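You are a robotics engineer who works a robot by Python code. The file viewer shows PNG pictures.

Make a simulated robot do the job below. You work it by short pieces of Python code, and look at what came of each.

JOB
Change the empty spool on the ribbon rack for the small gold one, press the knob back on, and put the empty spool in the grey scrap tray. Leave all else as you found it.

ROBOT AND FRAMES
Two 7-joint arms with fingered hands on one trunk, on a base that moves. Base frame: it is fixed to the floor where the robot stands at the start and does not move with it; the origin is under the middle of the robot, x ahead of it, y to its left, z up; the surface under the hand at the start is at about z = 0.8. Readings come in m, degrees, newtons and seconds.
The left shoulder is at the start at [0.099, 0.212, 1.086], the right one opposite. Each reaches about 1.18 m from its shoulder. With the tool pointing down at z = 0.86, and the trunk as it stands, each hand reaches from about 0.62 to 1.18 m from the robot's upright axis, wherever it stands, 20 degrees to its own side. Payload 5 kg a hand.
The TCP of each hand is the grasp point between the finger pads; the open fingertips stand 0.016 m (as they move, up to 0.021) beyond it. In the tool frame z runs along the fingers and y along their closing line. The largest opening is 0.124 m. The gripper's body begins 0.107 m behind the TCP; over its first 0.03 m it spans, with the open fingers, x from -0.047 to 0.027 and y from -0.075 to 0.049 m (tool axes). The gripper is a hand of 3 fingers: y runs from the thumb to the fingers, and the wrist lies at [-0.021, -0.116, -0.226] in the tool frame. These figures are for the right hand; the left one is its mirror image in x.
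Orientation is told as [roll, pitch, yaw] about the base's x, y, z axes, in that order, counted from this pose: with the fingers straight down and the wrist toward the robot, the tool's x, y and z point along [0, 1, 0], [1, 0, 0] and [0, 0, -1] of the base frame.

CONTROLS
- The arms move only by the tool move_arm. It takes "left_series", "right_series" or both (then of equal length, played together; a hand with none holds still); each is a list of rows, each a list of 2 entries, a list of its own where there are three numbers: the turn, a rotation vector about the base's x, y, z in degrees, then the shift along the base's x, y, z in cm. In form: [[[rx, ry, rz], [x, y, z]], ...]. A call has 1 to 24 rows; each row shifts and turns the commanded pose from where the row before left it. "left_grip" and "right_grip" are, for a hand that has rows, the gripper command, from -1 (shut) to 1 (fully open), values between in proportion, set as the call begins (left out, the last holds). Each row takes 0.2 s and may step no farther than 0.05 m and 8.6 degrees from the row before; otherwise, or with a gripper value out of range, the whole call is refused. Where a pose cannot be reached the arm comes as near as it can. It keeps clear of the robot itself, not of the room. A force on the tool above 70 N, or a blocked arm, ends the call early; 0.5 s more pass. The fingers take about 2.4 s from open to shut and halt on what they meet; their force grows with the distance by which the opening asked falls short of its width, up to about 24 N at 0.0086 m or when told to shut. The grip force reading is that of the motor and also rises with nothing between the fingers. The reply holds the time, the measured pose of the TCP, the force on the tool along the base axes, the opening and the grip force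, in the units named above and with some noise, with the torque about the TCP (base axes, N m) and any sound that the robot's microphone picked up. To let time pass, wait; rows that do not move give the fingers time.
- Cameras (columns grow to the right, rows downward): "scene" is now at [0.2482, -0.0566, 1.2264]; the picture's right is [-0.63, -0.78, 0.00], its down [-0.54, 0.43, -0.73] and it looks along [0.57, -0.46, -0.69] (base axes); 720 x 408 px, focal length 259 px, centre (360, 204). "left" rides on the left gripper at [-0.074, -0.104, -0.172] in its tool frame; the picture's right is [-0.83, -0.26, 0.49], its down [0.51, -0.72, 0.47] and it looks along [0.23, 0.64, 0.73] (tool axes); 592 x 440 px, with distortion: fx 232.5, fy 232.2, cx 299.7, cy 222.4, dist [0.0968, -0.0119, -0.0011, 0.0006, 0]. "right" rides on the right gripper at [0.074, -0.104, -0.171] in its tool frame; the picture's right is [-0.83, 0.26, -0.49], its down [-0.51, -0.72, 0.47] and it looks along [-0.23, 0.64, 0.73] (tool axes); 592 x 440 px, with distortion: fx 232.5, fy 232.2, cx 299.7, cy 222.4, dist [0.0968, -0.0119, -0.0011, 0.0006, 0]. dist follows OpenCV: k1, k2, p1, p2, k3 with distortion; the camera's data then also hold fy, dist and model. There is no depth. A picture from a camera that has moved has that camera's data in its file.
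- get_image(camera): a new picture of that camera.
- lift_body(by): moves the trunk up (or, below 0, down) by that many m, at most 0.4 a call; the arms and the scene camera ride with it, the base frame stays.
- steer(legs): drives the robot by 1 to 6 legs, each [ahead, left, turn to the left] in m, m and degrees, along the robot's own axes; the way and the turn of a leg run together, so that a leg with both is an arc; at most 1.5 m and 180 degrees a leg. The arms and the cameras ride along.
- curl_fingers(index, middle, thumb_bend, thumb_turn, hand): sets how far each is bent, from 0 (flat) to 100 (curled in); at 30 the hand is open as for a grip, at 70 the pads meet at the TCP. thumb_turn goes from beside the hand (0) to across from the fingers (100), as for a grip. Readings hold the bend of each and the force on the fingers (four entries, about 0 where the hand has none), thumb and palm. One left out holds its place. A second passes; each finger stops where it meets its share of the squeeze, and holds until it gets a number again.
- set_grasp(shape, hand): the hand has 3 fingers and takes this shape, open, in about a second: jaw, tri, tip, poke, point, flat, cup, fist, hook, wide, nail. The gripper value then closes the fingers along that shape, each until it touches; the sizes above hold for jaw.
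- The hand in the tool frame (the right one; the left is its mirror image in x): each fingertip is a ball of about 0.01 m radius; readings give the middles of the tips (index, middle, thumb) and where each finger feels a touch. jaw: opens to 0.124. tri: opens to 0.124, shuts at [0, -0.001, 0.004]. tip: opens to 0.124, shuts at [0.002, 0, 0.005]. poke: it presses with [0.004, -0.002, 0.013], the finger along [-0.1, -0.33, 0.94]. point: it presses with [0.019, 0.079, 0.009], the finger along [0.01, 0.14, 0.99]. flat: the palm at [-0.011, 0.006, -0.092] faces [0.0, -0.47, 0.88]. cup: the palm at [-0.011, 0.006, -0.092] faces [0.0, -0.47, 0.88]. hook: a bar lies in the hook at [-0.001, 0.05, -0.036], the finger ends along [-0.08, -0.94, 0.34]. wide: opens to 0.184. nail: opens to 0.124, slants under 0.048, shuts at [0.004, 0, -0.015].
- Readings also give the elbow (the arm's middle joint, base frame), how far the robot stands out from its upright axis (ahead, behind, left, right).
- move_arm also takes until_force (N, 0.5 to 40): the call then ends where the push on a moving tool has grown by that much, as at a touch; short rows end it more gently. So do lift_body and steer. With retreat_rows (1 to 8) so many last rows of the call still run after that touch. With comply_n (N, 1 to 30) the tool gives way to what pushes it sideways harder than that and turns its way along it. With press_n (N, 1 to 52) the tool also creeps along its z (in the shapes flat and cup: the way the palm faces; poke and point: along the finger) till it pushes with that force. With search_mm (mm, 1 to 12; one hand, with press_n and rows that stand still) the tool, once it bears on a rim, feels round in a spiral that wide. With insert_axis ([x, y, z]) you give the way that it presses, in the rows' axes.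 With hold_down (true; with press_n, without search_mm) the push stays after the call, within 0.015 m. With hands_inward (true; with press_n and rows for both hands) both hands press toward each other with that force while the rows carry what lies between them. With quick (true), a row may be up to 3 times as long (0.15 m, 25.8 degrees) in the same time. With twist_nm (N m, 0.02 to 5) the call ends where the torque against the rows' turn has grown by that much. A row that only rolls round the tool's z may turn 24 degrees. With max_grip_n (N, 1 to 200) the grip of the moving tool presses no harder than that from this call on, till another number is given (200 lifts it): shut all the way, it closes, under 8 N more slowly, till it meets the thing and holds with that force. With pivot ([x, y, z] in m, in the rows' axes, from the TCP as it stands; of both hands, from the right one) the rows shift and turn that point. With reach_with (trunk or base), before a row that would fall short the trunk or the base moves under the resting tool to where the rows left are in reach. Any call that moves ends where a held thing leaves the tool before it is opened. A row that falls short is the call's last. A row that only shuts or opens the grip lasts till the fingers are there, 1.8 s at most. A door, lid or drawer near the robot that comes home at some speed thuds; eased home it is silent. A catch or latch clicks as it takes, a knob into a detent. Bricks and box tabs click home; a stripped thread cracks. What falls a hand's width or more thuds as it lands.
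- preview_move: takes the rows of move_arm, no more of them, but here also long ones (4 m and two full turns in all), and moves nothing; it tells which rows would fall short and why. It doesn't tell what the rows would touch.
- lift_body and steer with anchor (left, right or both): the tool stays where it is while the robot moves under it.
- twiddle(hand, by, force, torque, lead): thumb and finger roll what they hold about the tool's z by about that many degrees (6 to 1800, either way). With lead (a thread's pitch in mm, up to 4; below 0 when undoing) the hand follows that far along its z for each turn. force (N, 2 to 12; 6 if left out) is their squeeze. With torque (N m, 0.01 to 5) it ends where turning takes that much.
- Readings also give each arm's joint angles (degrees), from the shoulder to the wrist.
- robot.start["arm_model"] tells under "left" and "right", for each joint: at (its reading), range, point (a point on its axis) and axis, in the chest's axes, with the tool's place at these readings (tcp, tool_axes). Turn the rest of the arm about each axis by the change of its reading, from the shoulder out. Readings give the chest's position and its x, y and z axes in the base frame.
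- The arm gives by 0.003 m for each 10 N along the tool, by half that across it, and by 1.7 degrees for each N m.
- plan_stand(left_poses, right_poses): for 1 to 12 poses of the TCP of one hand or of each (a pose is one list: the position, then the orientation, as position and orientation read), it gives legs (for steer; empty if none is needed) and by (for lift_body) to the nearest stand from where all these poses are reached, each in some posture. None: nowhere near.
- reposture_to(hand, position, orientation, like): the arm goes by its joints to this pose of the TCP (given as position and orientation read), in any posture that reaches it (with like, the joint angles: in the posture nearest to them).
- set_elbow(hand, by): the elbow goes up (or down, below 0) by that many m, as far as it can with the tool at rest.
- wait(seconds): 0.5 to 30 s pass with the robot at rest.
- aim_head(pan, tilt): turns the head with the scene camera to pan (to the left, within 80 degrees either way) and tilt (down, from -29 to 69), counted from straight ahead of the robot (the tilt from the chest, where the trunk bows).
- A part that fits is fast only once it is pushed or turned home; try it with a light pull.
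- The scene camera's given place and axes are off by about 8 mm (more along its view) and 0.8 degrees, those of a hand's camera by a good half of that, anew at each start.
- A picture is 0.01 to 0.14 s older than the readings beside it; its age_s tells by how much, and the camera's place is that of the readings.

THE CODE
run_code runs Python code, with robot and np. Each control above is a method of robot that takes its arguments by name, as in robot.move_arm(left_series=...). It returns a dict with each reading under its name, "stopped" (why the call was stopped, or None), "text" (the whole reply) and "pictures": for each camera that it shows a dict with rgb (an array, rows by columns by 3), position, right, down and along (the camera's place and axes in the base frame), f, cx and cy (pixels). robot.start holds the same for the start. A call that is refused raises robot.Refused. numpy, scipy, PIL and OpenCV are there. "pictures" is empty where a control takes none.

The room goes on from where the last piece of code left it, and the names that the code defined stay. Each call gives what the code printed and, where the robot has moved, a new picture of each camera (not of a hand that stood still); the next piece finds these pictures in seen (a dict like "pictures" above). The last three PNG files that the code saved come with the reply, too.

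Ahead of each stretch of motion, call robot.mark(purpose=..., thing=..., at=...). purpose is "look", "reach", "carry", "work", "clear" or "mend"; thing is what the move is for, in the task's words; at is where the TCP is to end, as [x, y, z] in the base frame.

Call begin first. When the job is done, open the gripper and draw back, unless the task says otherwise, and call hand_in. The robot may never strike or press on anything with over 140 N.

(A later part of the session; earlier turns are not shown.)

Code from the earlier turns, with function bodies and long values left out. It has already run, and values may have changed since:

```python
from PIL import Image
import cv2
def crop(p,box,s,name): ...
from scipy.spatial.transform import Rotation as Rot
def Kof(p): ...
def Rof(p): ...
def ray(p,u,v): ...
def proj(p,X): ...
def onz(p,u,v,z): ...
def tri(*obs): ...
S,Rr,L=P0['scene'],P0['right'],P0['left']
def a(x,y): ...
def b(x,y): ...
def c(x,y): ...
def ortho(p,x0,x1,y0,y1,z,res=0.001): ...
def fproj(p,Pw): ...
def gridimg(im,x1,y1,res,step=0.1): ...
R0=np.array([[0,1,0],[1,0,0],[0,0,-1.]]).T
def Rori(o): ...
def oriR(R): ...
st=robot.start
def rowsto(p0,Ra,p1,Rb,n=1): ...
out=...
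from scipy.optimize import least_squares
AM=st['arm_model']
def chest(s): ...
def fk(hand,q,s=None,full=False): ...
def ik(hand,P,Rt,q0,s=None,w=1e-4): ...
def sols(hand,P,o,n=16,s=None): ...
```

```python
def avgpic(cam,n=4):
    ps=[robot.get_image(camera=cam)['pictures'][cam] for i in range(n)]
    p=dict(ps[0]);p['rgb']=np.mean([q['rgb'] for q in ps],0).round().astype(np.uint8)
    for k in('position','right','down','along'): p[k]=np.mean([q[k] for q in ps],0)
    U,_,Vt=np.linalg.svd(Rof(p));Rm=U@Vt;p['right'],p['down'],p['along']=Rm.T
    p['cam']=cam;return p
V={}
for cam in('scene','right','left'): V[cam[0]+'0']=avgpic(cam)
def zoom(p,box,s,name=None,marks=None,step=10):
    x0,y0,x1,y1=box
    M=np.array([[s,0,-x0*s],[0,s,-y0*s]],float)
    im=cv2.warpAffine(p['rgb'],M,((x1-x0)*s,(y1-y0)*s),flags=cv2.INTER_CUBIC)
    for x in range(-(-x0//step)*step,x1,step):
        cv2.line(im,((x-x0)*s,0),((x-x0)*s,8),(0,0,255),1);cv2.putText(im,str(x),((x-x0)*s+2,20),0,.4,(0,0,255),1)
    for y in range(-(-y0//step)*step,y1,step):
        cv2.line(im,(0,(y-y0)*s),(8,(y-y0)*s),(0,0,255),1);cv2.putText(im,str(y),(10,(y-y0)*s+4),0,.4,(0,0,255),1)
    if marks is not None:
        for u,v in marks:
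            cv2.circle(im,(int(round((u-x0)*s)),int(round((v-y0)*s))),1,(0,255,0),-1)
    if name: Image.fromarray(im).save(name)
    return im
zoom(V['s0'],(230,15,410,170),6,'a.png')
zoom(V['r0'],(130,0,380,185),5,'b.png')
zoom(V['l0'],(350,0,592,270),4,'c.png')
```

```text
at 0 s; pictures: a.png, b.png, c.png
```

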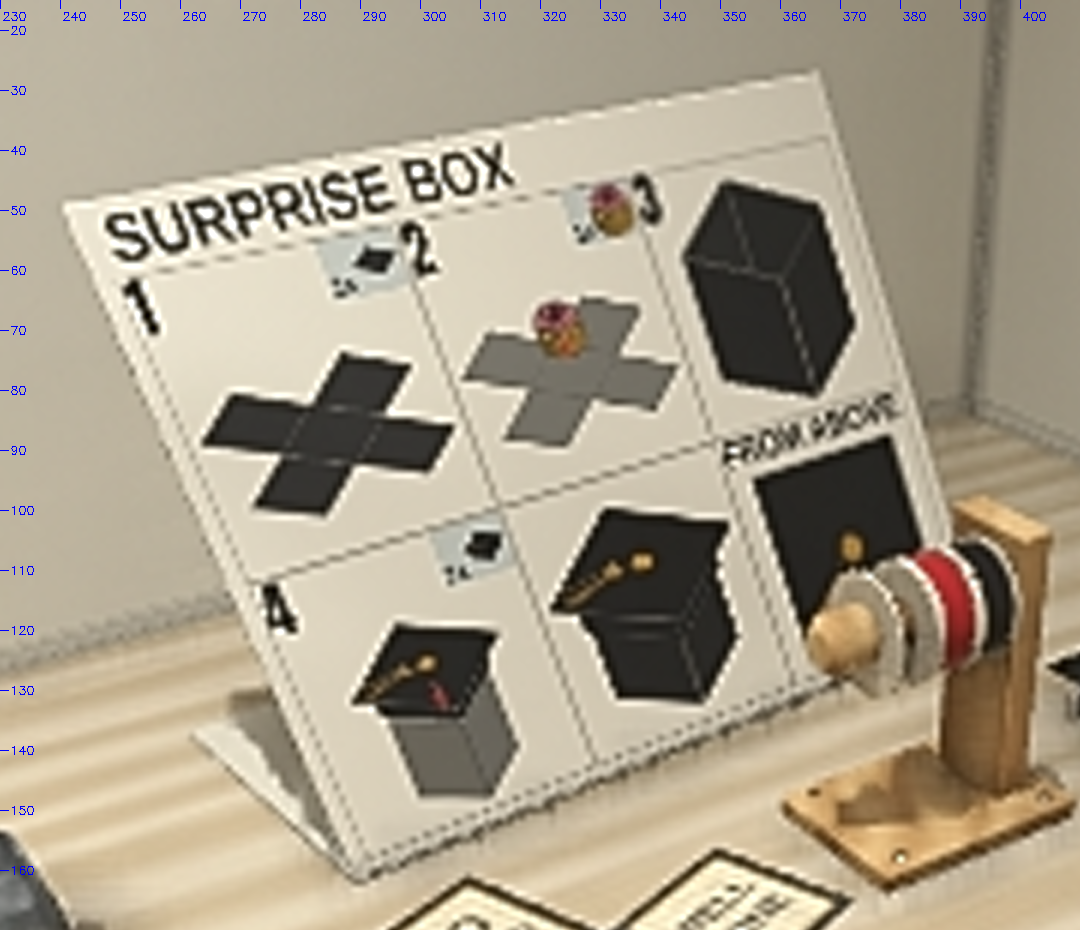

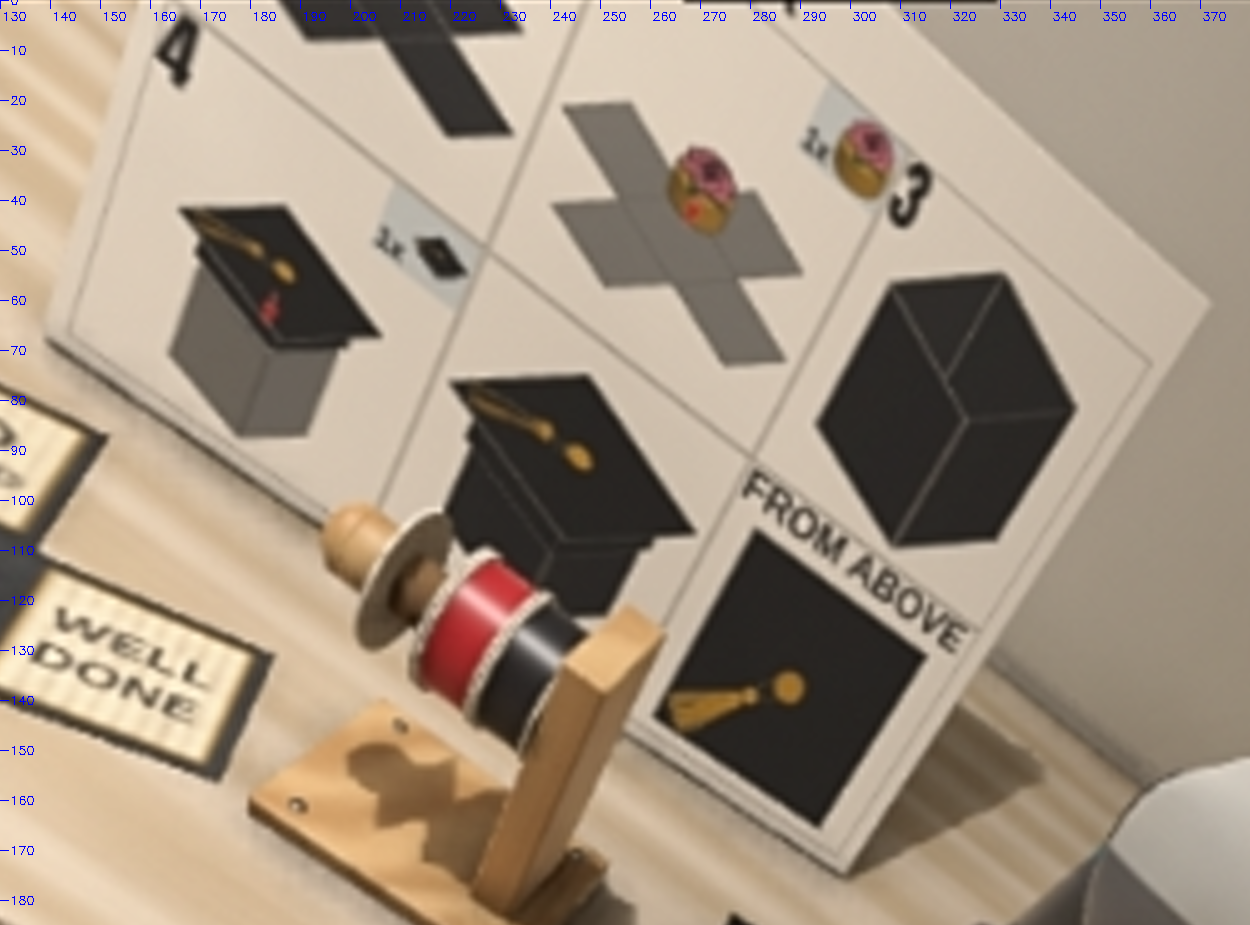

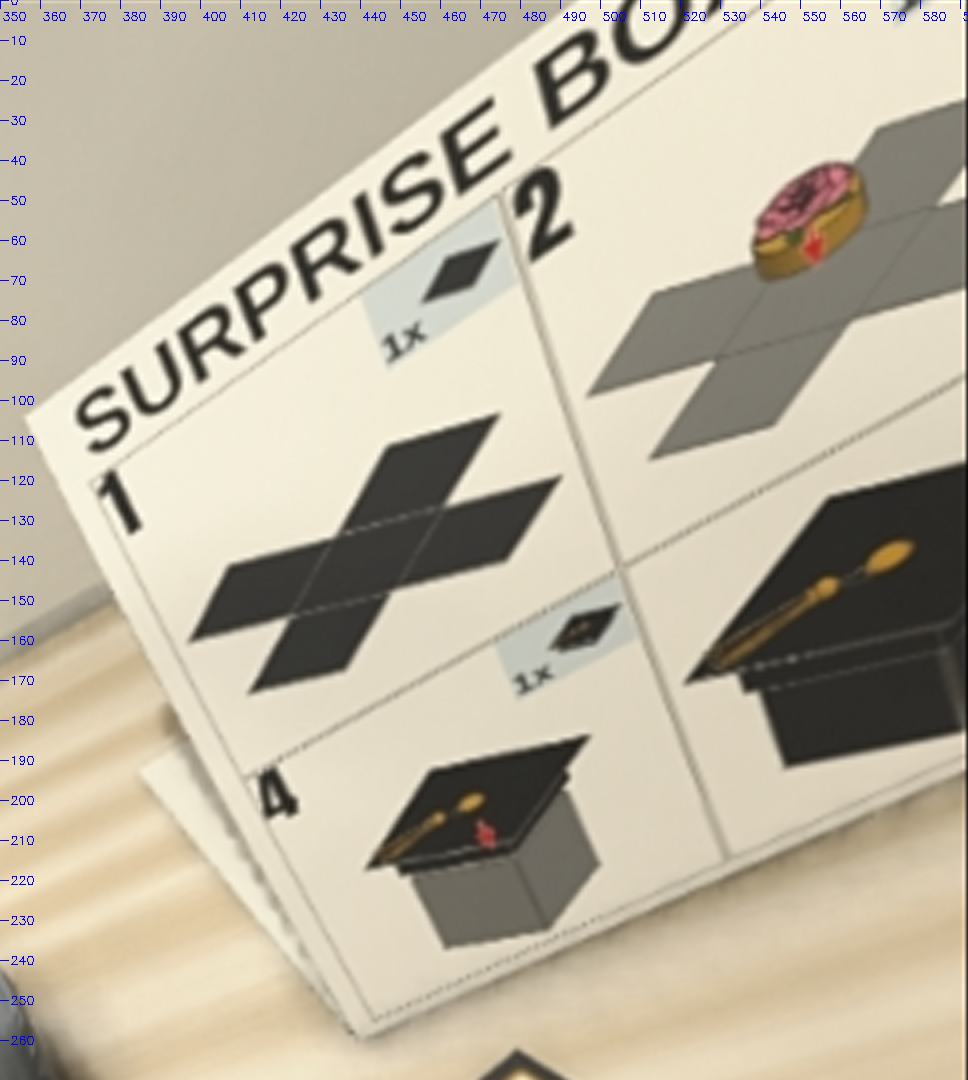

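```python
s0,r0,l0=V['s0'],V['r0'],V['l0']
Bp=[tri((s0,301.3,125.5),(r0,186.8,54),(l0,467.75,200.5)),tri((s0,337,108.5),(r0,245.8,91.2),(l0,572.5,139)),tri((s0,372,106.3),(r0,287.8,137.4)),tri((s0,366.3,26.7),(r0,372,60.4)),tri((s0,240.3,48.7),(l0,356.25,104.5))]
for x in Bp: print(x[0],np.array(x[1]))
Bp=np.array([x[0] for x in Bp]);bc=Bp.mean(0);bn=np.linalg.svd(Bp-bc)[2][2];bn*=np.sign(bn[2]);print(bn)
def onplane(p,u,v,c,n):
    o,d=ray(p,u,v);return o+d*((c-o)@n)/(d@n)
FE=[]  # features: X, normal, half size
for (u,v) in [(301.3,125.5),(337,108.5),(372,104),(323,70),(332,50),(292,59),(310.5,106),(277,117),(253.5,66),(300,57),(265,87),(274,97),(291,76),(302,89),(309,75),(318,87),(340,79),(352,48),(346,58),(366,78),(369,55),(356,91),(374,85),(305,146),(292,131),(334,130),(350,103),(331,102),(256,53),(280,49),(307,44),(312,121)]:
    FE.append(dict(X=onplane(s0,u,v,bc,bn),n=bn,h=0.022,k='board'))
for (x,y) in [(0.812,-0.265),(0.828,-0.33),(0.787,-0.302),(0.735,-0.278),(0.757,-0.357),(0.77,-0.44),(0.727,-0.41),(0.705,-0.46),(0.675,-0.385),(0.705,-0.33),(0.655,-0.30),(0.68,-0.252),(0.702,-0.205),(0.625,-0.355),(0.635,-0.228)]:
    FE.append(dict(X=np.array([x,y,0.801]),n=np.array([0,0,1.]),h=0.024,k='card'))
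CAL={c:np.zeros(6) for c in('scene','right','left')}
DV={}
def cor(name,cal=None,dv=None):
    p=V[name];c=(cal or CAL)[p['cam']]+(dv if dv is not None else DV).get(name,np.zeros(6))
    Rm=Rof(p);q=dict(p);q['position']=p['position']+Rm@c[:3];Rn=Rm@Rot.from_rotvec(c[3:]).as_matrix()
    q['right'],q['down'],q['along']=Rn.T;return q
def patch(p,X,n,h,res):
    e1=np.cross(n,[0,1,0.]);e1/=np.linalg.norm(e1);e2=np.cross(n,e1)
    k=int(round(h/res));g=np.arange(-k,k+1)*res;A,B=np.meshgrid(g,g)
    uv=fproj(p,(X+A[...,None]*e1+B[...,None]*e2).reshape(-1,3)).reshape(len(g),len(g),2).astype(np.float32)
    H,W=p['rgb'].shape[:2]
    ok=(uv[...,0]>=0)&(uv[...,0]<=W-1)&(uv[...,1]>=3)&(uv[...,1]<=H-1)
    im=cv2.remap(cv2.cvtColor(p['rgb'],cv2.COLOR_RGB2GRAY).astype(np.float32),uv[...,0],uv[...,1],cv2.INTER_CUBIC,borderMode=cv2.BORDER_REPLICATE)
    return cv2.GaussianBlur(im,(0,0),0.0012/res),ok.mean(),e1,e2
def match(f,ref,name,sr=0.02,res=0.0005):
    pr,pn=cor(ref),cor(name)
    T,ok,e1,e2=patch(pr,f['X'],f['n'],f['h'],res)
    if ok<1: return None
    I,ok,_,_=patch(pn,f['X'],f['n'],f['h']+sr,res)
    if ok<0.5: return None
    m=cv2.matchTemplate(I,T,cv2.TM_CCOEFF_NORMED);_,mx,_,(i,j)=cv2.minMaxLoc(m)
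    if min(i,j)==0 or max(i,j)==m.shape[0]-1: return None
    di=(m[j,i-1]-m[j,i+1])/(2*(m[j,i-1]-2*m[j,i]+m[j,i+1]));dj=(m[j-1,i]-m[j+1,i])/(2*(m[j-1,i]-2*m[j,i]+m[j+1,i]))
    k=(m.shape[0]-1)/2;X=f['X']+res*((i+di-k)*e1+(j+dj-k)*e2)
    if patch(pn,X,f['n'],f['h'],res)[1]<1: return None
    return mx,fproj(pn,X)[0]
for f in FE: f['obs']={'s0':fproj(s0,f['X'])[0]};f['ref']='s0'
def addview(name,thr=0.88,sr=0.02):
    n=0
    for f in FE:
        if f.get('h') is None or name==f['ref']: continue
        f['obs'].pop(name,None)
        pr=cor(f['ref']);g=dict(f);g['X']=onplane(pr,*f['obs'][f['ref']],f['X'],f['n'])
        m=match(g,f['ref'],name,sr)
        if m and m[0]>thr: f['obs'][name]=m[1];n+=1
    print(name,n,'matches')
addview('r0');addview('l0')
def BA(verbose=True):
    global CAL,DV
    F=[f for f in FE if len(f['obs'])>1];names=sorted({n for f in F for n in f['obs']});cams=['scene','right','left']
    idx={n:[i for i,f in enumerate(F) if n in f['obs']] for n in names};ob={n:np.array([F[i]['obs'][n] for i in idx[n]]) for n in names}
    card=[i for i,f in enumerate(F) if f['k']=='card']
    sg=np.r_[[.005,.005,.007],[np.radians(.5)]*3,[.003]*3,[np.radians(.3)]*3,[.003]*3,[np.radians(.3)]*3]
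    sv=np.r_[[.0005]*3,[np.radians(.08)]*3];nv=len(names)
    def un(x): return {c:x[6*i:6*i+6] for i,c in enumerate(cams)},{n:x[18+6*i:24+6*i] for i,n in enumerate(names)},x[18+6*nv:].reshape(-1,3)
    def res(x,rep=False):
        cal,dv,X=un(x);r=[]
        for n in names:
            e=(fproj(cor(n,cal,dv),X[idx[n]])-ob[n])
            if rep: print(' ',n,len(e),'rms',np.sqrt((e**2).mean()).round(2),'max',np.abs(e).max().round(2))
            e=e.ravel()/0.35;r.append(e/np.sqrt(np.sqrt(1+e*e/2)))
        r.append(x[:18]/sg);r.append(x[18:18+6*nv]/np.tile(sv,nv));r.append((X[card,2]-X[card,2].mean())/0.0005)
        return np.concatenate(r)
    x0=np.r_[np.concatenate([CAL[c] for c in cams]),np.concatenate([DV.get(n,np.zeros(6)) for n in names]),np.concatenate([f['X'] for f in F])]
    o=least_squares(res,x0,x_scale=0.003,max_nfev=25);CAL,DV,X=un(o.x)
    for f,x in zip(F,X): f['X']=x.copy()
    if verbose:
        res(o.x,True)
        for c in cams: print(c,(CAL[c][:3]*1000).round(1),np.degrees(CAL[c][3:]).round(2))
        print('card z',X[card,2].mean())
BA();addview('r0',sr=.006);addview('l0',sr=.006);BA()
```

```text
[ 0.9082 -0.3626  0.8734] [0.0039 0.0032 0.004 ]
[ 0.9159 -0.4973  0.8844] [0.0034 0.0028 0.0029]
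[ 0.8968 -0.6318  0.8624] [0.0019 0.0019]
[ 1.0216 -0.7055  1.066 ] [0.0013 0.0013]
[ 1.0216 -0.2868  1.0622] [0.002 0.002]
[-0.8566  0.0078  0.516 ]
r0 31 matches
l0 27 matches
  l0 27 rms 0.03 max 0.13
  r0 31 rms 0.05 max 0.15
  s0 44 rms 0.06 max 0.18
scene [-2.9  3.7 -2.8] [ 0.   -0.2   0.64]
right [ 1.7 -1.2  3.2] [ 0.1  -0.06  0.18]
left [ 0.1  1.4 -3. ] [-0.06  0.1   0.05]
card z 0.7985112744827634
r0 31 matches
l0 27 matches
  l0 27 rms 0.02 max 0.07
  r0 31 rms 0.04 max 0.13
  s0 44 rms 0.06 max 0.21
scene [-2.9  3.7 -2.9] [-0.   -0.2   0.65]
right [ 1.7 -1.2  3.1] [ 0.1  -0.06  0.17]
left [ 0.1  1.3 -3. ] [-0.06  0.09  0.06]
card z 0.7984125930902566
at 0 s; pictures: none, as the robot has not moved
```

```python
zoom(V['s0'],(355,92,415,168),14,'a.png',step=5)
zoom(V['r0'],(175,92,270,200),10,'b.png',step=5)
```

```text
at 0 s; pictures: a.png, b.png
```

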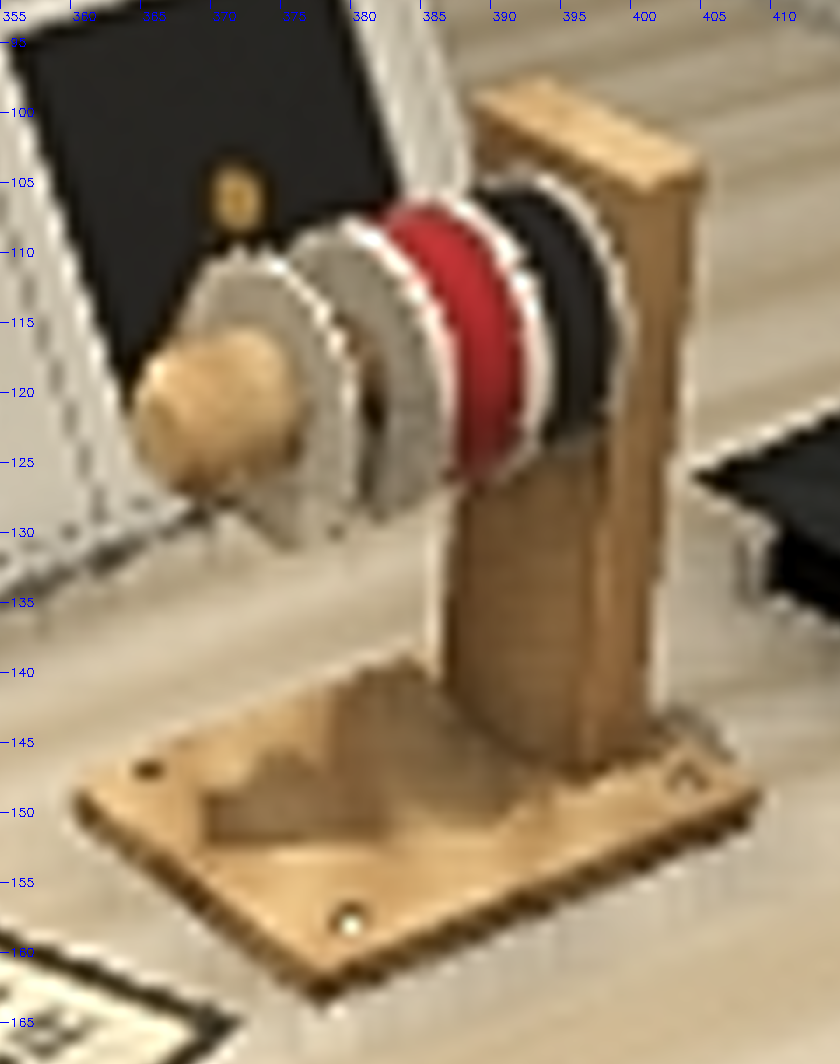

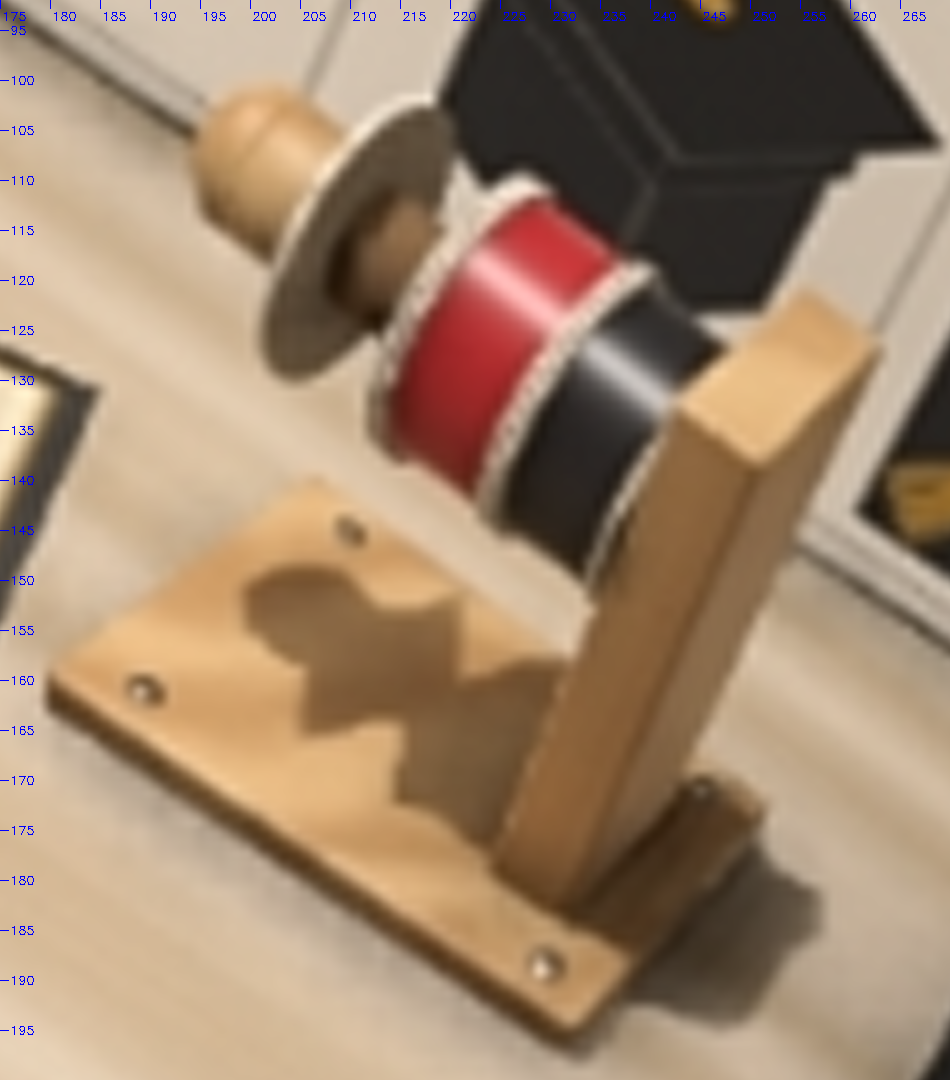

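```python
sc,rc,lc=cor('s0'),cor('r0'),cor('l0')
def a(x,y): return (sc,355+x/14,92+y/14)
def b(x,y): return (rc,175+x/10,92+y/10)
for n,o in dict(s1=(a(350,917),b(146,690)),s2=(a(149,770),b(351,531)),s3=(a(688,776),b(547,966)),c1=(a(320,978),b(48,672)),c2=(a(760,792),b(572,1028)),p1=(a(704,165),b(756,464)),p2=(a(650,192),b(674,403))).items():
    X,e=tri(*o);print(n,X,np.array(e))
for o in (b(146,690),b(351,531),b(547,966),b(703,788)): print(onz(*o,0.8085))
def circ(c,u,r,n=60):
    u=u/np.linalg.norm(u);e1=np.cross(u,[0.1,0.05,1.]) if abs(u[2])<.9 else np.cross(u,[1,0,0.]);e1/=np.linalg.norm(e1);e2=np.cross(u,e1);t=np.linspace(0,2*np.pi,n,endpoint=False)
    return c+r*(np.cos(t)[:,None]*e1+np.sin(t)[:,None]*e2)
def circres(c,u,r,obs):
    out=[]
    for p,x,y in obs:
        uv=fproj(p,circ(c,u,r,720));d=np.linalg.norm(uv-[x,y],axis=1);i=d.argmin();t=uv[(i+1)%720]-uv[i-1];t/=np.linalg.norm(t)
        out.append(t[0]*(y-uv[i,1])-t[1]*(x-uv[i,0]))
    return np.array(out)
U=np.array([np.sin(np.radians(4)),np.cos(np.radians(4)),0])
obs=[a(250,252),a(300,280),a(337,340),a(355,420),a(350,500),a(300,550),a(250,525),a(200,290),a(181,330),b(425,100),b(380,120),b(330,175),b(290,240),b(263,310),b(265,360),b(295,381),b(340,360),b(450,130),b(445,180)]
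o=least_squares(lambda x:circres(x[:3],U,x[3],obs),[0.73,-0.495,0.912,0.029],x_scale=.001,diff_step=1e-4);print(o.x,o.fun.round(1));FL=o.x[:3]
pts=np.vstack([circ(FL,U,o.x[3]),circ(FL-U*.021,U,o.x[3]),circ(FL+U*.002,U,.015,40),circ(FL+U*.018,U,.015,40),circ(FL+U*.025,U,.009,30)])
zoom(sc,(355,92,415,140),14,'a.png',fproj(sc,pts),5);zoom(rc,(185,92,260,160),12,'b.png',fproj(rc,pts),5)
G,e=tri((sc,130+895/7-.5,130+377/7-.5),(lc,270+866/7-.5,220+697/7-.5),(rc,307/7-.5,132/7-.5));print('gold',G,e)
Z=np.array([0,0,1.]);pts=np.vstack([circ(G,Z,.028),circ(G,Z,.006,20),circ(G*[1,1,0]+[0,0,.799],Z,.028)])
i1=zoom(lc,(368,295,418,345),10,None,fproj(lc,pts));i2=zoom(rc,(12,0,77,50),10,None,fproj(rc,pts))
Image.fromarray(np.hstack([i1,i2])).save('c.png')
```

```text
s1 [ 0.7038 -0.492   0.8107] [0.0002 0.0002]
s2 [ 0.7751 -0.498   0.8101] [0.0002 0.0002]
s3 [ 0.6961 -0.584   0.811 ] [0.0009 0.0009]
c1 [ 0.6965 -0.4766  0.8071] [0.0007 0.0007]
c2 [ 0.6858 -0.5951  0.8083] [0.0001 0.0001]
p1 [ 0.707  -0.579   0.9425] [0.0001 0.0001]
p2 [ 0.7065 -0.5631  0.9426] [0.001 0.001]
[ 0.7053 -0.4914  0.8085]
[ 0.7764 -0.4976  0.8085]
[ 0.6969 -0.5839  0.8085]
[ 0.7675 -0.5889  0.8085]
[ 0.7391 -0.4976  0.9073  0.0283] [ 0.2  0.2  0.  -0.3 -0.3 -0.1 -0.2 -0.3  0.2  0.2  0.1  0.  -0.1 -0.4 -0.1  0.  -0.3 -0.1 -0.1]
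gold [ 0.8077 -0.1685  0.8183] [np.float64(0.0003), np.float64(0.0004), np.float64(0.0002)]
at 0 s; pictures: a.png, b.png, c.png
```

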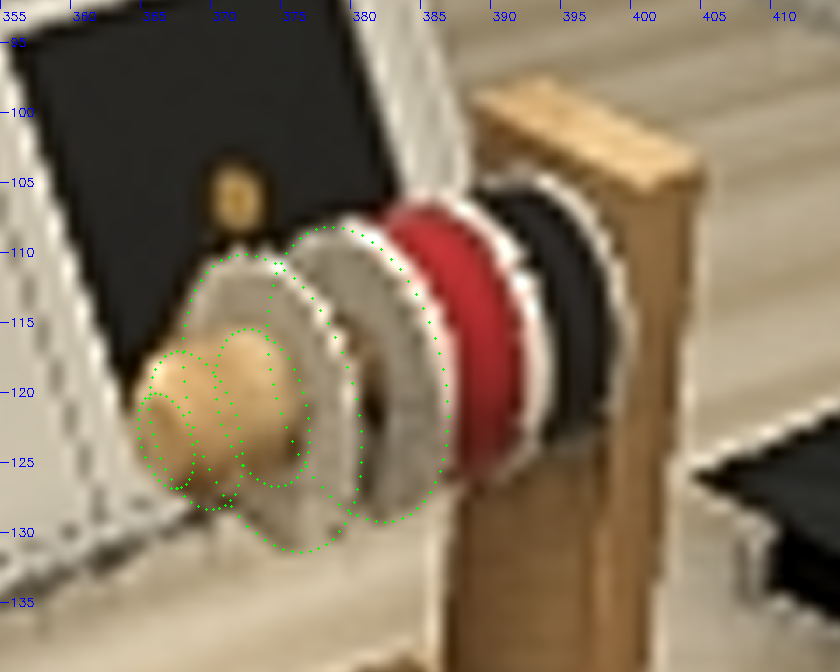

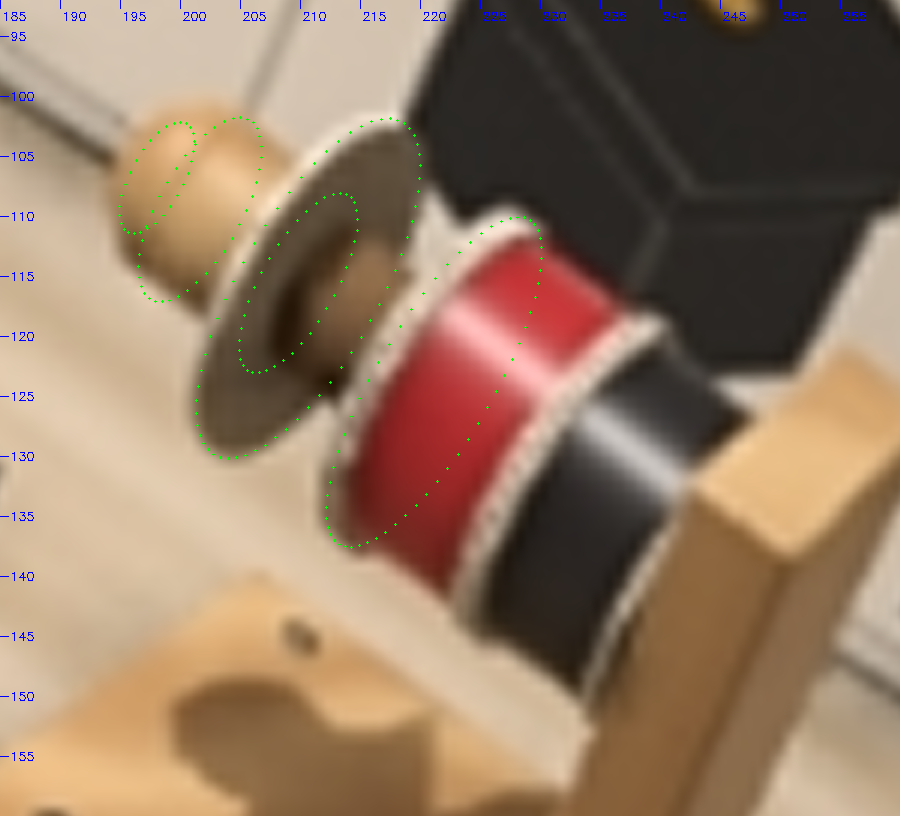

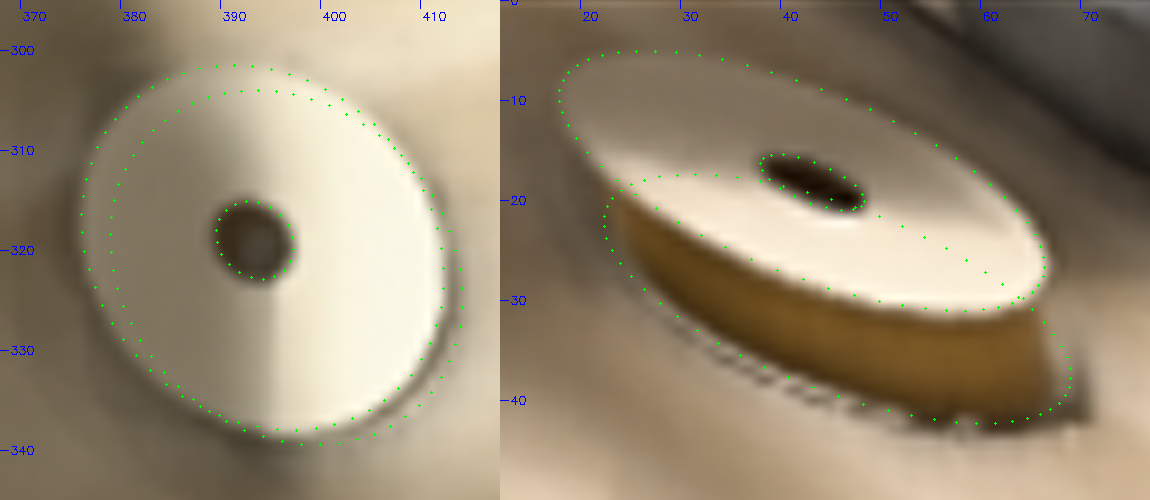

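```python
from scipy.spatial.transform import Slerp, RotationSpline
from scipy.interpolate import CubicSpline, PchipInterpolator
YAW=-5.0
U=np.array([np.sin(np.radians(5)),np.cos(np.radians(5)),0]);W=np.array([U[1],-U[0],0])
last=st
def pose(h,s=None):
    s=s or last;return np.array(s[h+'_position']),Rori(s[h+'_orientation'])
def path(wps,n=None,vmax=0.04,wmax=7.5):
    # wps: list of (P,R); smooth curve through them with eased ends
    Ps=np.array([w[0] for w in wps]);Rs=Rot.from_matrix([w[1] for w in wps])
    d=np.maximum(np.linalg.norm(np.diff(Ps,axis=0),axis=1)/vmax,np.degrees((Rs[1:]*Rs[:-1].inv()).magnitude())/wmax)+1e-6
    t=np.r_[0,np.cumsum(d)];cs=PchipInterpolator(t,Ps);rv=PchipInterpolator(t,(Rs*Rs[0].inv()).as_rotvec())
    m=n or max(2,int(np.ceil(t[-1]))+2)
    while True:
        w=np.minimum(1,np.minimum(np.arange(m)+1,m-np.arange(m))/2.5);s=np.r_[0,np.cumsum(w)];s=s/s[-1]*t[-1]
        P=cs(s);Rr_=Rot.from_rotvec(rv(s))
        dP=np.diff(P,axis=0);dR=(Rr_[1:]*Rr_[:-1].inv()).as_rotvec(degrees=True)
        if n or (np.linalg.norm(dP,axis=1).max()<0.049 and np.linalg.norm(dR,axis=1).max()<8.5): break
        m+=1
    return [[[float(v) for v in r],[float(v*100) for v in p]] for r,p in zip(dR,dP)]
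KN=FL+U*0.013+[0,0,0.0015]
for o in ([-30,0,YAW],[-30,-20,YAW],[-30,-40,YAW],[-15,-30,YAW],[0,-30,YAW],[0,-45,YAW],[-30,20,YAW]):
    Rk=Rori(o);z=Rk[:,2]
    rows=path([pose('right'),(KN-z*0.08,Rk)])+rowsto(KN-z*0.08,Rk,KN,Rk,2)+rowsto(KN,Rk,KN+U*0.05,Rk,2)
    print(o,len(rows),robot.preview_move(right_series=rows)['text'].split('\n')[0])
    sols('right',KN,o,8)
```

```text
[-30, 0, -5.0] 16 right hand would fall short: row 5, 6, 7, 8, 9, 10, 11, 12 (row 5: joint 2, 7 at its end (1 is at the shoulder); short by 0.013 m and 2.0 degrees; another posture of the arm reaches the last pose; with reach_with the robot looks for a place from which the rows are in reach)
   margin 30 [ -17.  113.   50.  114. -127.   75. -133.] elbow [ 0.28 -0.64  1.19]
   margin 19 [  93.   66.  -46.  114. -142.   95. -153.] elbow [ 0.3  -0.64  0.99]
   margin 0 [ 166.  -23.  135.  114.  -58.  -24. -123.] elbow [ 0.46 -0.05  1.36]
   margin 0 [  7. 147.   2. 114.  63. -41.  72.] elbow [ 0.32 -0.47  1.42]
[-30, -20, -5.0] 16 right hand would fall short: row 5, 6, 7, 8, 9, 10, 11, 12 (row 5: joint 2, 7 at its end (1 is at the shoulder); short by 0.024 m and 3.0 degrees; another posture of the arm reaches the last pose; with reach_with the robot looks for a place from which the rows are in reach)
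   margin 11 [ -22.  106.   50.  124. -153.   74. -116.] elbow [ 0.25 -0.66  1.15]
   margin 7 [ 100.   76.  -64.  124. -157.   81. -131.] elbow [ 0.24 -0.67  1.03]
   margin 0 [ 164.  -23.  137.  124.  -14.  -41. -155.] elbow [ 0.47 -0.05  1.34]
   margin 0 [  7. 147.  -3. 124.  27. -52. 111.] elbow [ 0.32 -0.47  1.42]
   margin 0 [  66.   62.  -21.  124. -164.   87. -149.] elbow [ 0.25 -0.63  0.9 ]
[-30, -40, -5.0] 16 right hand would fall short: row 5, 6, 7, 8, 9, 10, 11 (row 5: joint 2, 7 at its end (1 is at the shoulder); short by 0.033 m and 5.0 degrees; another posture of the arm reaches the last pose; with reach_with the robot looks for a place from which the rows are in reach)
   margin 16 [  1. 130.   4. 128.   4. -76. 115.] elbow [ 0.31 -0.58  1.32]
   margin 0 [ 157.  -23.  138.  128.    9.  -64. -157.] elbow [ 0.5  -0.05  1.29]
[-15, -30, -5.0] 15 every row is in reach
   margin 6 [ 11. 141. -10. 125.   1. -48. 134.] elbow [ 0.29 -0.52  1.4 ]
   margin 4 [  51.   73.  -11.  125. -160.   65. -131.] elbow [ 0.17 -0.67  0.95]
   margin 4 [  48.   59.    0.  125. -160.   70. -146.] elbow [ 0.18 -0.62  0.85]
   margin 3 [ -29.   95.   58.  125. -161.   58. -109.] elbow [ 0.18 -0.69  1.1 ]
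   margin 3 [ 158.  -20.  129.  125.  -20.  -64. -136.] elbow [ 0.5  -0.07  1.31]
[0, -30, -5.0] 15 every row is in reach
   margin 22 [ 22. 119. -10. 122.   0. -32. 120.] elbow [ 0.19 -0.63  1.29]
   margin 21 [  41.   60.   10.  122. -143.   58. -147.] elbow [ 0.15 -0.63  0.86]
   margin 12 [ -38.   90.   69.  122. -152.   40. -112.] elbow [ 0.13 -0.69  1.08]
   margin 7 [  47.   43.   16.  122. -145.   69. -165.] elbow [ 0.2  -0.55  0.76]
   margin 7 [ 153.  -16.  122.  122.  -31.  -78. -121.] elbow [ 0.53 -0.11  1.28]
[0, -45, -5.0] 15 every row is in reach
   margin 20 [ 52.  94. -32. 124. -13. -38. 105.] elbow [ 0.12 -0.69  1.11]
   margin 12 [  36.   42.   19.  124. -152.   48. -160.] elbow [ 0.13 -0.54  0.74]
   margin 9 [ 147.  -14.  124.  124.  -14.  -92. -126.] elbow [ 0.54 -0.12  1.24]
   margin 8 [  52.   13.   32.  124. -148.   66.  164.] elbow [ 0.25 -0.34  0.65]
   margin 5 [  31.   55.   15.  124. -159.   42. -142.] elbow [ 0.11 -0.61  0.82]
[-30, 20, -5.0] 17 right hand would fall short: row 6, 7, 8, 9, 10, 11, 12, 17 (row 6: joint 2, 7 at its end (1 is at the shoulder); short by 0.023 m and 2.0 degrees; another posture of the arm reaches the last pose; with reach_with the robot looks for a place from which the rows are in reach)
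   margin 23 [ -18.  122.   48.  101. -106.   79. -149.] elbow [ 0.33 -0.6   1.23]
   margin 11 [ 110.   62.  -62.  101. -127.  104. -161.] elbow [ 0.35 -0.62  1.03]
   margin 3 [ 167.  -17.  138.  101. -129.  -25.  -64.] elbow [ 0.47 -0.09  1.37]
   margin 0 [ 160.  -23.  129.  101. -114.  -33.  -74.] elbow [ 0.48 -0.05  1.32]
at 0 s; pictures: scene
```

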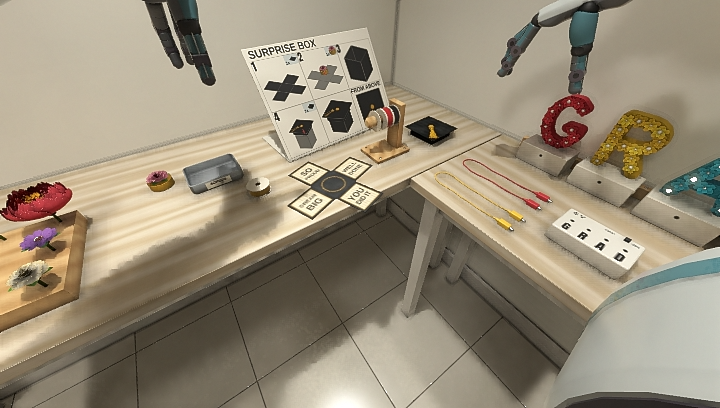

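```python
def show(r,hands=('left','right'),keys=('position','orientation','wrist_force','moment','opening','grasp_force','bend','finger forces','fingertips','joint angles','elbow')):
    global last
    last=r;print('t',r['time'],'stopped:',r['stopped'],'| chest',r['chest position'])
    for h in hands: print(h,{k:r[h+'_'+k] for k in keys})
    std=set(st.keys())
    for k in r:
        if k not in std: print('  +',k,r[k])
    print(r['text'].split('\n')[0])
robot.mark(purpose='reach',thing='knob',at=[float(v) for v in KN])
r=robot.set_grasp(shape='tip',hand='right');show(r,('right',))
for o in ([-15,-30,YAW],[-20,-30,YAW],[-25,-30,YAW],[-20,-20,YAW],[-15,-15,YAW],[-25,-15,YAW]):
    Rk=Rori(o);z=Rk[:,2]
    rows=path([pose('right'),(KN-z*0.07,Rk)])+rowsto(KN-z*0.07,Rk,KN,Rk,2)+rowsto(KN,Rk,KN+U*0.05,Rk,2)
    print(o,len(rows),robot.preview_move(right_series=rows)['text'].split('\n')[0])
```

```text
t 0.9 stopped: None | chest [0.0825, -0.0001, 1.0977]
right {'position': [0.4636, -0.702, 1.043], 'orientation': [0.0, -0.1, 0.0], 'wrist_force': [0.1, -0.4, -0.5], 'moment': [0.01, 0.0, -0.01], 'opening': 0.1191, 'grasp_force': 0.1, 'bend': [32.0, 90.0, 30.0, 97.0], 'finger forces': [0.0, 0.1, 0.0, 0.1, 0.1, 0.0], 'fingertips': [[0.0007, 0.0674, 0.0037], [-0.0132, -0.004, -0.0509], [-0.0007, -0.0724, 0.0022]], 'joint angles': [51.6, 146.7, -51.9, 108.6, -2.6, 32.4, 123.3], 'elbow': [0.0163, -0.496, 1.4629]}
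time: 0.9
[-15, -30, -5.0] 15 every row is in reach
[-20, -30, -5.0] 15 right hand would fall short: row 5 (row 5: joint 2, 7 at its end (1 is at the shoulder); short by 0.01 m and 2.0 degrees; another posture of the arm reaches the last pose; with reach_with the robot looks for a place from which the rows are in reach)
[-25, -30, -5.0] 16 right hand would fall short: row 5, 6 (row 5: joint 2, 7 at its end (1 is at the shoulder); short by 0.012 m and 2.0 degrees; another posture of the arm reaches the last pose; with reach_with the robot looks for a place from which the rows are in reach)
[-20, -20, -5.0] 16 right hand would fall short: row 6, 7, 8, 9, 10 (row 6: joint 2, 7 at its end (1 is at the shoulder); short by 0.025 m and 3.0 degrees; another posture of the arm reaches the last pose; with reach_with the robot looks for a place from which the rows are in reach)
[-15, -15, -5.0] 15 right hand would fall short: row 6, 7, 8, 9, 10 (row 6: joint 2, 7 at its end (1 is at the shoulder); short by 0.02 m and 2.0 degrees; another posture of the arm reaches the last pose; with reach_with the robot looks for a place from which the rows are in reach)
[-25, -15, -5.0] 16 right hand would fall short: row 5, 6, 7, 8, 9, 10, 11, 12 (row 5: joint 2, 7 at its end (1 is at the shoulder); short by 0.011 m and 1.0 degrees; another posture of the arm reaches the last pose; with reach_with the robot looks for a place from which the rows are in reach)
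at 1 s; pictures: scene, right
```

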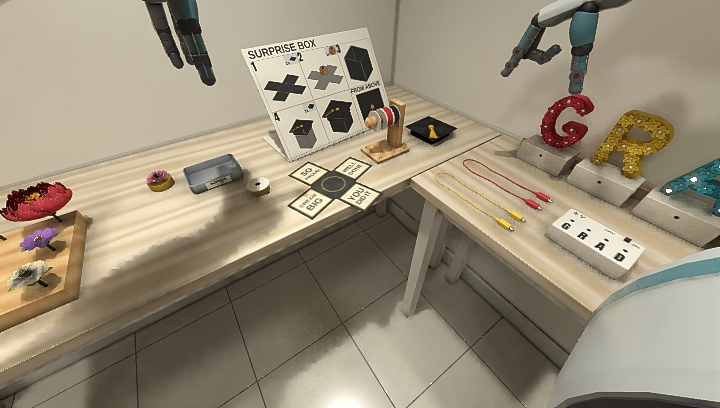

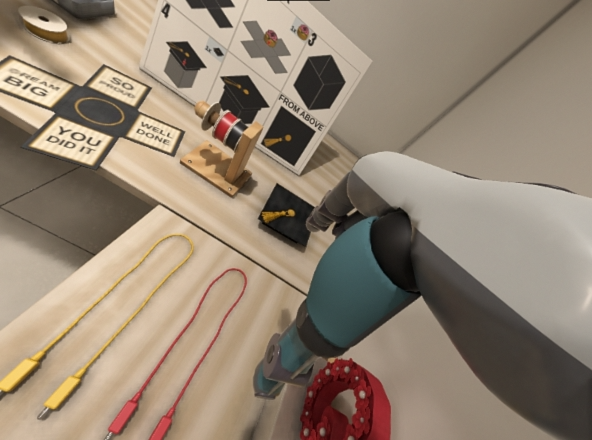

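```python
RK=Rori([-15,-30,YAW]);RL=Rori([-90,0,YAW]);RD=Rori([0,0,YAW])
def simul(h,rows,s=None):
    s=s or last;P,Rm=pose(h,s);q=np.array(s[h+'_joint angles']);out=[]
    for rv,d in rows:
        P=P+np.array(d)/100;Rm=Rot.from_rotvec(rv,degrees=True).as_matrix()@Rm
        q,e=ik(h,P,Rm,q,s,w=3e-3);out.append((P,q,e,fk(h,q,s,True)[2]))
    return out
LW=FL+U*0.23+[0,0,0.005]
rl=path([pose('left'),(LW,RL)]);rr=path([pose('right'),(KN-RK[:,2]*0.06,RK)])
n=max(len(rl),len(rr));rl=path([pose('left'),(LW,RL)],n);rr=path([pose('right'),(KN-RK[:,2]*0.06,RK)],n)
print(n,robot.preview_move(left_series=rl,right_series=rr)['text'])
seq=rl+rowsto(LW,RL,FL,RL,3)+rowsto(FL,RL,FL+U*.08,RL,1)+rowsto(FL+U*.08,RL,[.8,-.07,.9],RD,6)+rowsto([.8,-.07,.9],RD,[.8,-.07,.82],RD,1)+rowsto([.8,-.07,.82],RD,G,RD,1)+rowsto(G,RD,[.94,-.09,.84],RD,1)
for i,(P,q,e,pts) in enumerate(simul('left',seq)):
    if i%3==0 or i>=n-1: print(i,P,q.round(0),round(e,4),'elb',pts[3].round(2),'wr',pts[5].round(2))
seq=rowsto(*pose('left'),LW,RL,4)+seq[n:]
print(robot.preview_move(left_series=seq)['text'])
```

```text
15 every row is in reach
left fingertips at the last pose, as now bent (base frame): [[0.83, -0.278, 0.921], [0.83, -0.279, 0.896], [0.687, -0.264, 0.912]]
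right fingertips at the last pose, as now bent (base frame): [[0.772, -0.471, 0.988], [0.683, -0.462, 1.002], [0.651, -0.461, 0.921]]
0 [ 0.8142 -0.1447  1.089 ] [ 135.   13.  -74.   87. -117.   94. -110.] 0.0 elb [0.57 0.28 1.17] wr [ 0.7  -0.11  1.31]
3 [ 0.8024 -0.1714  1.0509] [ 126.   18.  -69.   95. -119.   82. -100.] 0.0 elb [0.56 0.33 1.1 ] wr [ 0.69 -0.07  1.25]
6 [ 0.7897 -0.1999  1.0101] [ 114.   22.  -65.  102. -125.   67.  -92.] 0.0 elb [0.55 0.36 1.  ] wr [ 0.68 -0.03  1.17]
9 [ 0.777  -0.2285  0.9694] [ 100.   23.  -60.  105. -133.   49.  -85.] 0.0 elb [0.51 0.37 0.9 ] wr [ 0.68 -0.01  1.06]
12 [ 0.7642 -0.257   0.9286] [  85.   19.  -56.  103. -140.   29.  -82.] 0.0 elb [0.46 0.34 0.8 ] wr [ 0.67 -0.02  0.94]
14 [ 0.7592 -0.2684  0.9123] [  80.   17.  -55.  100. -142.   20.  -82.] 0.0 elb [0.43 0.32 0.76] wr [ 0.66 -0.03  0.89]
15 [ 0.7525 -0.3448  0.9106] [  78.    8.  -54.   95. -148.   23.  -82.] 0.0 elb [0.44 0.25 0.75] wr [ 0.66 -0.11  0.89]
16 [ 0.7458 -0.4212  0.909 ] [  78.   -1.  -54.   89. -154.   23.  -82.] 0.0 elb [0.43 0.17 0.74] wr [ 0.65 -0.19  0.89]
17 [ 0.7391 -0.4976  0.9073] [  78.  -10.  -54.   80. -159.   22.  -83.] 0.0 elb [0.42 0.1  0.75] wr [ 0.64 -0.26  0.89]
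18 [ 0.7461 -0.4179  0.9073] [  78.   -1.  -54.   89. -154.   23.  -82.] 0.0 elb [0.43 0.17 0.74] wr [ 0.65 -0.18  0.89]
19 [ 0.7551 -0.3599  0.9061] [  85.    7.  -57.   96. -148.   37.  -85.] 0.0 elb [0.47 0.24 0.79] wr [ 0.66 -0.13  0.94]
20 [ 0.7641 -0.3019  0.9049] [  92.   13.  -59.  100. -142.   50.  -89.] 0.0 elb [0.5  0.29 0.84] wr [ 0.67 -0.09  1.  ]
21 [ 0.773  -0.2439  0.9037] [  99.   18.  -62.  102. -136.   62.  -95.] 0.0 elb [0.52 0.33 0.89] wr [ 0.67 -0.06  1.05]
22 [ 0.782  -0.186   0.9024] [ 106.   20.  -65.  102. -132.   72. -101.] 0.0 elb [0.54 0.35 0.94] wr [ 0.68 -0.05  1.09]
23 [ 0.791  -0.128   0.9012] [ 112.   22.  -69.  102. -131.   82. -107.] 0.0 elb [0.54 0.36 0.98] wr [ 0.68 -0.04  1.11]
24 [ 0.8  -0.07  0.9 ] [ 117.   23.  -73.  101. -131.   90. -114.] 0.0 elb [0.55 0.37 1.02] wr [ 0.69 -0.04  1.13]
25 [ 0.8  -0.07  0.82] [ 111.   24.  -77.  101. -136.   86. -112.] 0.0 elb [0.54 0.37 0.98] wr [ 0.69 -0.04  1.05]
26 [ 0.8077 -0.1685  0.8183] [ 113.   13.  -78.   92. -138.   87. -110.] 0.0 elb [0.56 0.28 0.98] wr [ 0.69 -0.14  1.04]
27 [ 0.94 -0.09  0.84] [ 115.   14.  -75.   74. -133.   76. -126.] 0.0 elb [0.56 0.29 1.01] wr [ 0.83 -0.06  1.07]
every row is in reach
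left fingertips at the last pose, as now bent (base frame): [[1.01, -0.105, 0.836], [1.012, -0.08, 0.835], [0.868, -0.083, 0.838]]
at 1 s; pictures: scene
```

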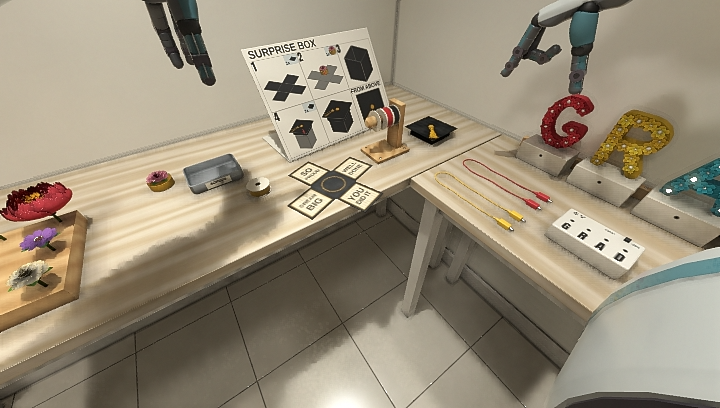

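```python
RD=Rori([0,0,-20])
for pit in (35,50):
    RL=Rori([-90,pit,YAW])
    rl=path([pose('left'),(LW,RL)]);n=len(rl)
    rest=rowsto(LW,RL,FL,RL,3)+rowsto(FL,RL,FL+U*.08,RL,1)+rowsto(FL+U*.08,RL,[.8,-.07,.9],RD,6)+rowsto([.8,-.07,.9],RD,[.8,-.07,.82],RD,1)+rowsto([.8,-.07,.82],RD,G,RD,1)+rowsto(G,RD,[.94,-.09,.84],RD,1)
    for i,(P,q,e,pts) in enumerate(simul('left',rl+rest)):
        if i%5==0 or i in(n-1,n+2,n+9,n+11): print(i,P,q.round(0),round(e,4),'elb',pts[3].round(2),'wr',pts[5].round(2))
    print(robot.preview_move(left_series=rowsto(*pose('left'),LW,RL,4)+rest)['text'].split('\n')[0])
```

```text
0 [ 0.8142 -0.1447  1.089 ] [ 135.   13.  -74.   86. -116.   95. -110.] 0.0 elb [0.57 0.28 1.17] wr [ 0.7  -0.11  1.32]
5 [ 0.7939 -0.1904  1.0237] [ 120.   17.  -65.   93. -114.   82.  -89.] 0.0 elb [0.56 0.32 1.05] wr [ 0.71 -0.06  1.22]
10 [ 0.7727 -0.238   0.9558] [ 100.   19.  -58.  101. -120.   60.  -70.] 0.0 elb [0.52 0.34 0.9 ] wr [ 0.7  -0.03  1.07]
14 [ 0.7592 -0.2684  0.9123] [  85.   17.  -54.  102. -128.   45.  -60.] 0.0 elb [0.47 0.32 0.8 ] wr [ 0.67 -0.03  0.96]
15 [ 0.7525 -0.3448  0.9106] [  86.    9.  -56.   97. -135.   45.  -57.] 0.0 elb [0.48 0.25 0.79] wr [ 0.67 -0.11  0.96]
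17 [ 0.7391 -0.4976  0.9073] [  88.   -8.  -59.   82. -145.   43.  -54.] 0.0 elb [0.48 0.12 0.81] wr [ 0.65 -0.26  0.96]
20 [ 0.7641 -0.3019  0.9049] [ 100.   13.  -63.   94. -123.   59.  -81.] 0.0 elb [0.53 0.29 0.9 ] wr [ 0.7  -0.09  1.04]
24 [ 0.8  -0.07  0.9 ] [ 120.   27.  -77.  101. -123.   78. -126.] 0.0 elb [0.54 0.4  1.05] wr [ 0.7  -0.01  1.13]
25 [ 0.8  -0.07  0.82] [ 115.   27.  -80.  101. -129.   74. -125.] 0.0 elb [0.53 0.4  1.  ] wr [ 0.7  -0.01  1.05]
26 [ 0.8077 -0.1685  0.8183] [ 116.   16.  -81.   93. -131.   75. -122.] 0.0 elb [0.56 0.31 1.  ] wr [ 0.71 -0.11  1.04]
every row is in reach
0 [ 0.8143 -0.1444  1.0893] [ 136.   12.  -74.   85. -116.   96. -110.] 0.0 elb [0.57 0.28 1.17] wr [ 0.7  -0.12  1.32]
5 [ 0.7954 -0.187   1.0286] [ 123.   15.  -66.   90. -111.   87.  -89.] 0.0 elb [0.57 0.31 1.07] wr [ 0.72 -0.07  1.24]
10 [ 0.7757 -0.2312  0.9654] [ 105.   18.  -58.   96. -112.   70.  -68.] 0.0 elb [0.54 0.33 0.94] wr [ 0.72 -0.04  1.12]
15 [ 0.7592 -0.2684  0.9123] [  88.   16.  -54.  100. -119.   53.  -53.] 0.0 elb [0.48 0.32 0.82] wr [ 0.69 -0.04  0.99]
18 [ 0.7391 -0.4976  0.9073] [  92.   -8.  -60.   80. -133.   50.  -46.] 0.0 elb [0.5  0.12 0.84] wr [ 0.67 -0.27  0.98]
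20 [ 0.7551 -0.3599  0.9061] [  97.    7.  -60.   90. -121.   58.  -62.] 0.0 elb [0.53 0.24 0.87] wr [ 0.7  -0.14  1.02]
25 [ 0.8  -0.07  0.9 ] [ 120.   27.  -78.  101. -123.   78. -126.] 0.0 elb [0.54 0.4  1.05] wr [ 0.7  -0.01  1.13]
27 [ 0.8077 -0.1685  0.8183] [ 116.   16.  -82.   93. -131.   75. -122.] 0.0 elb [0.56 0.31 1.01] wr [ 0.71 -0.11  1.04]
every row is in reach
at 1 s; pictures: scene
```

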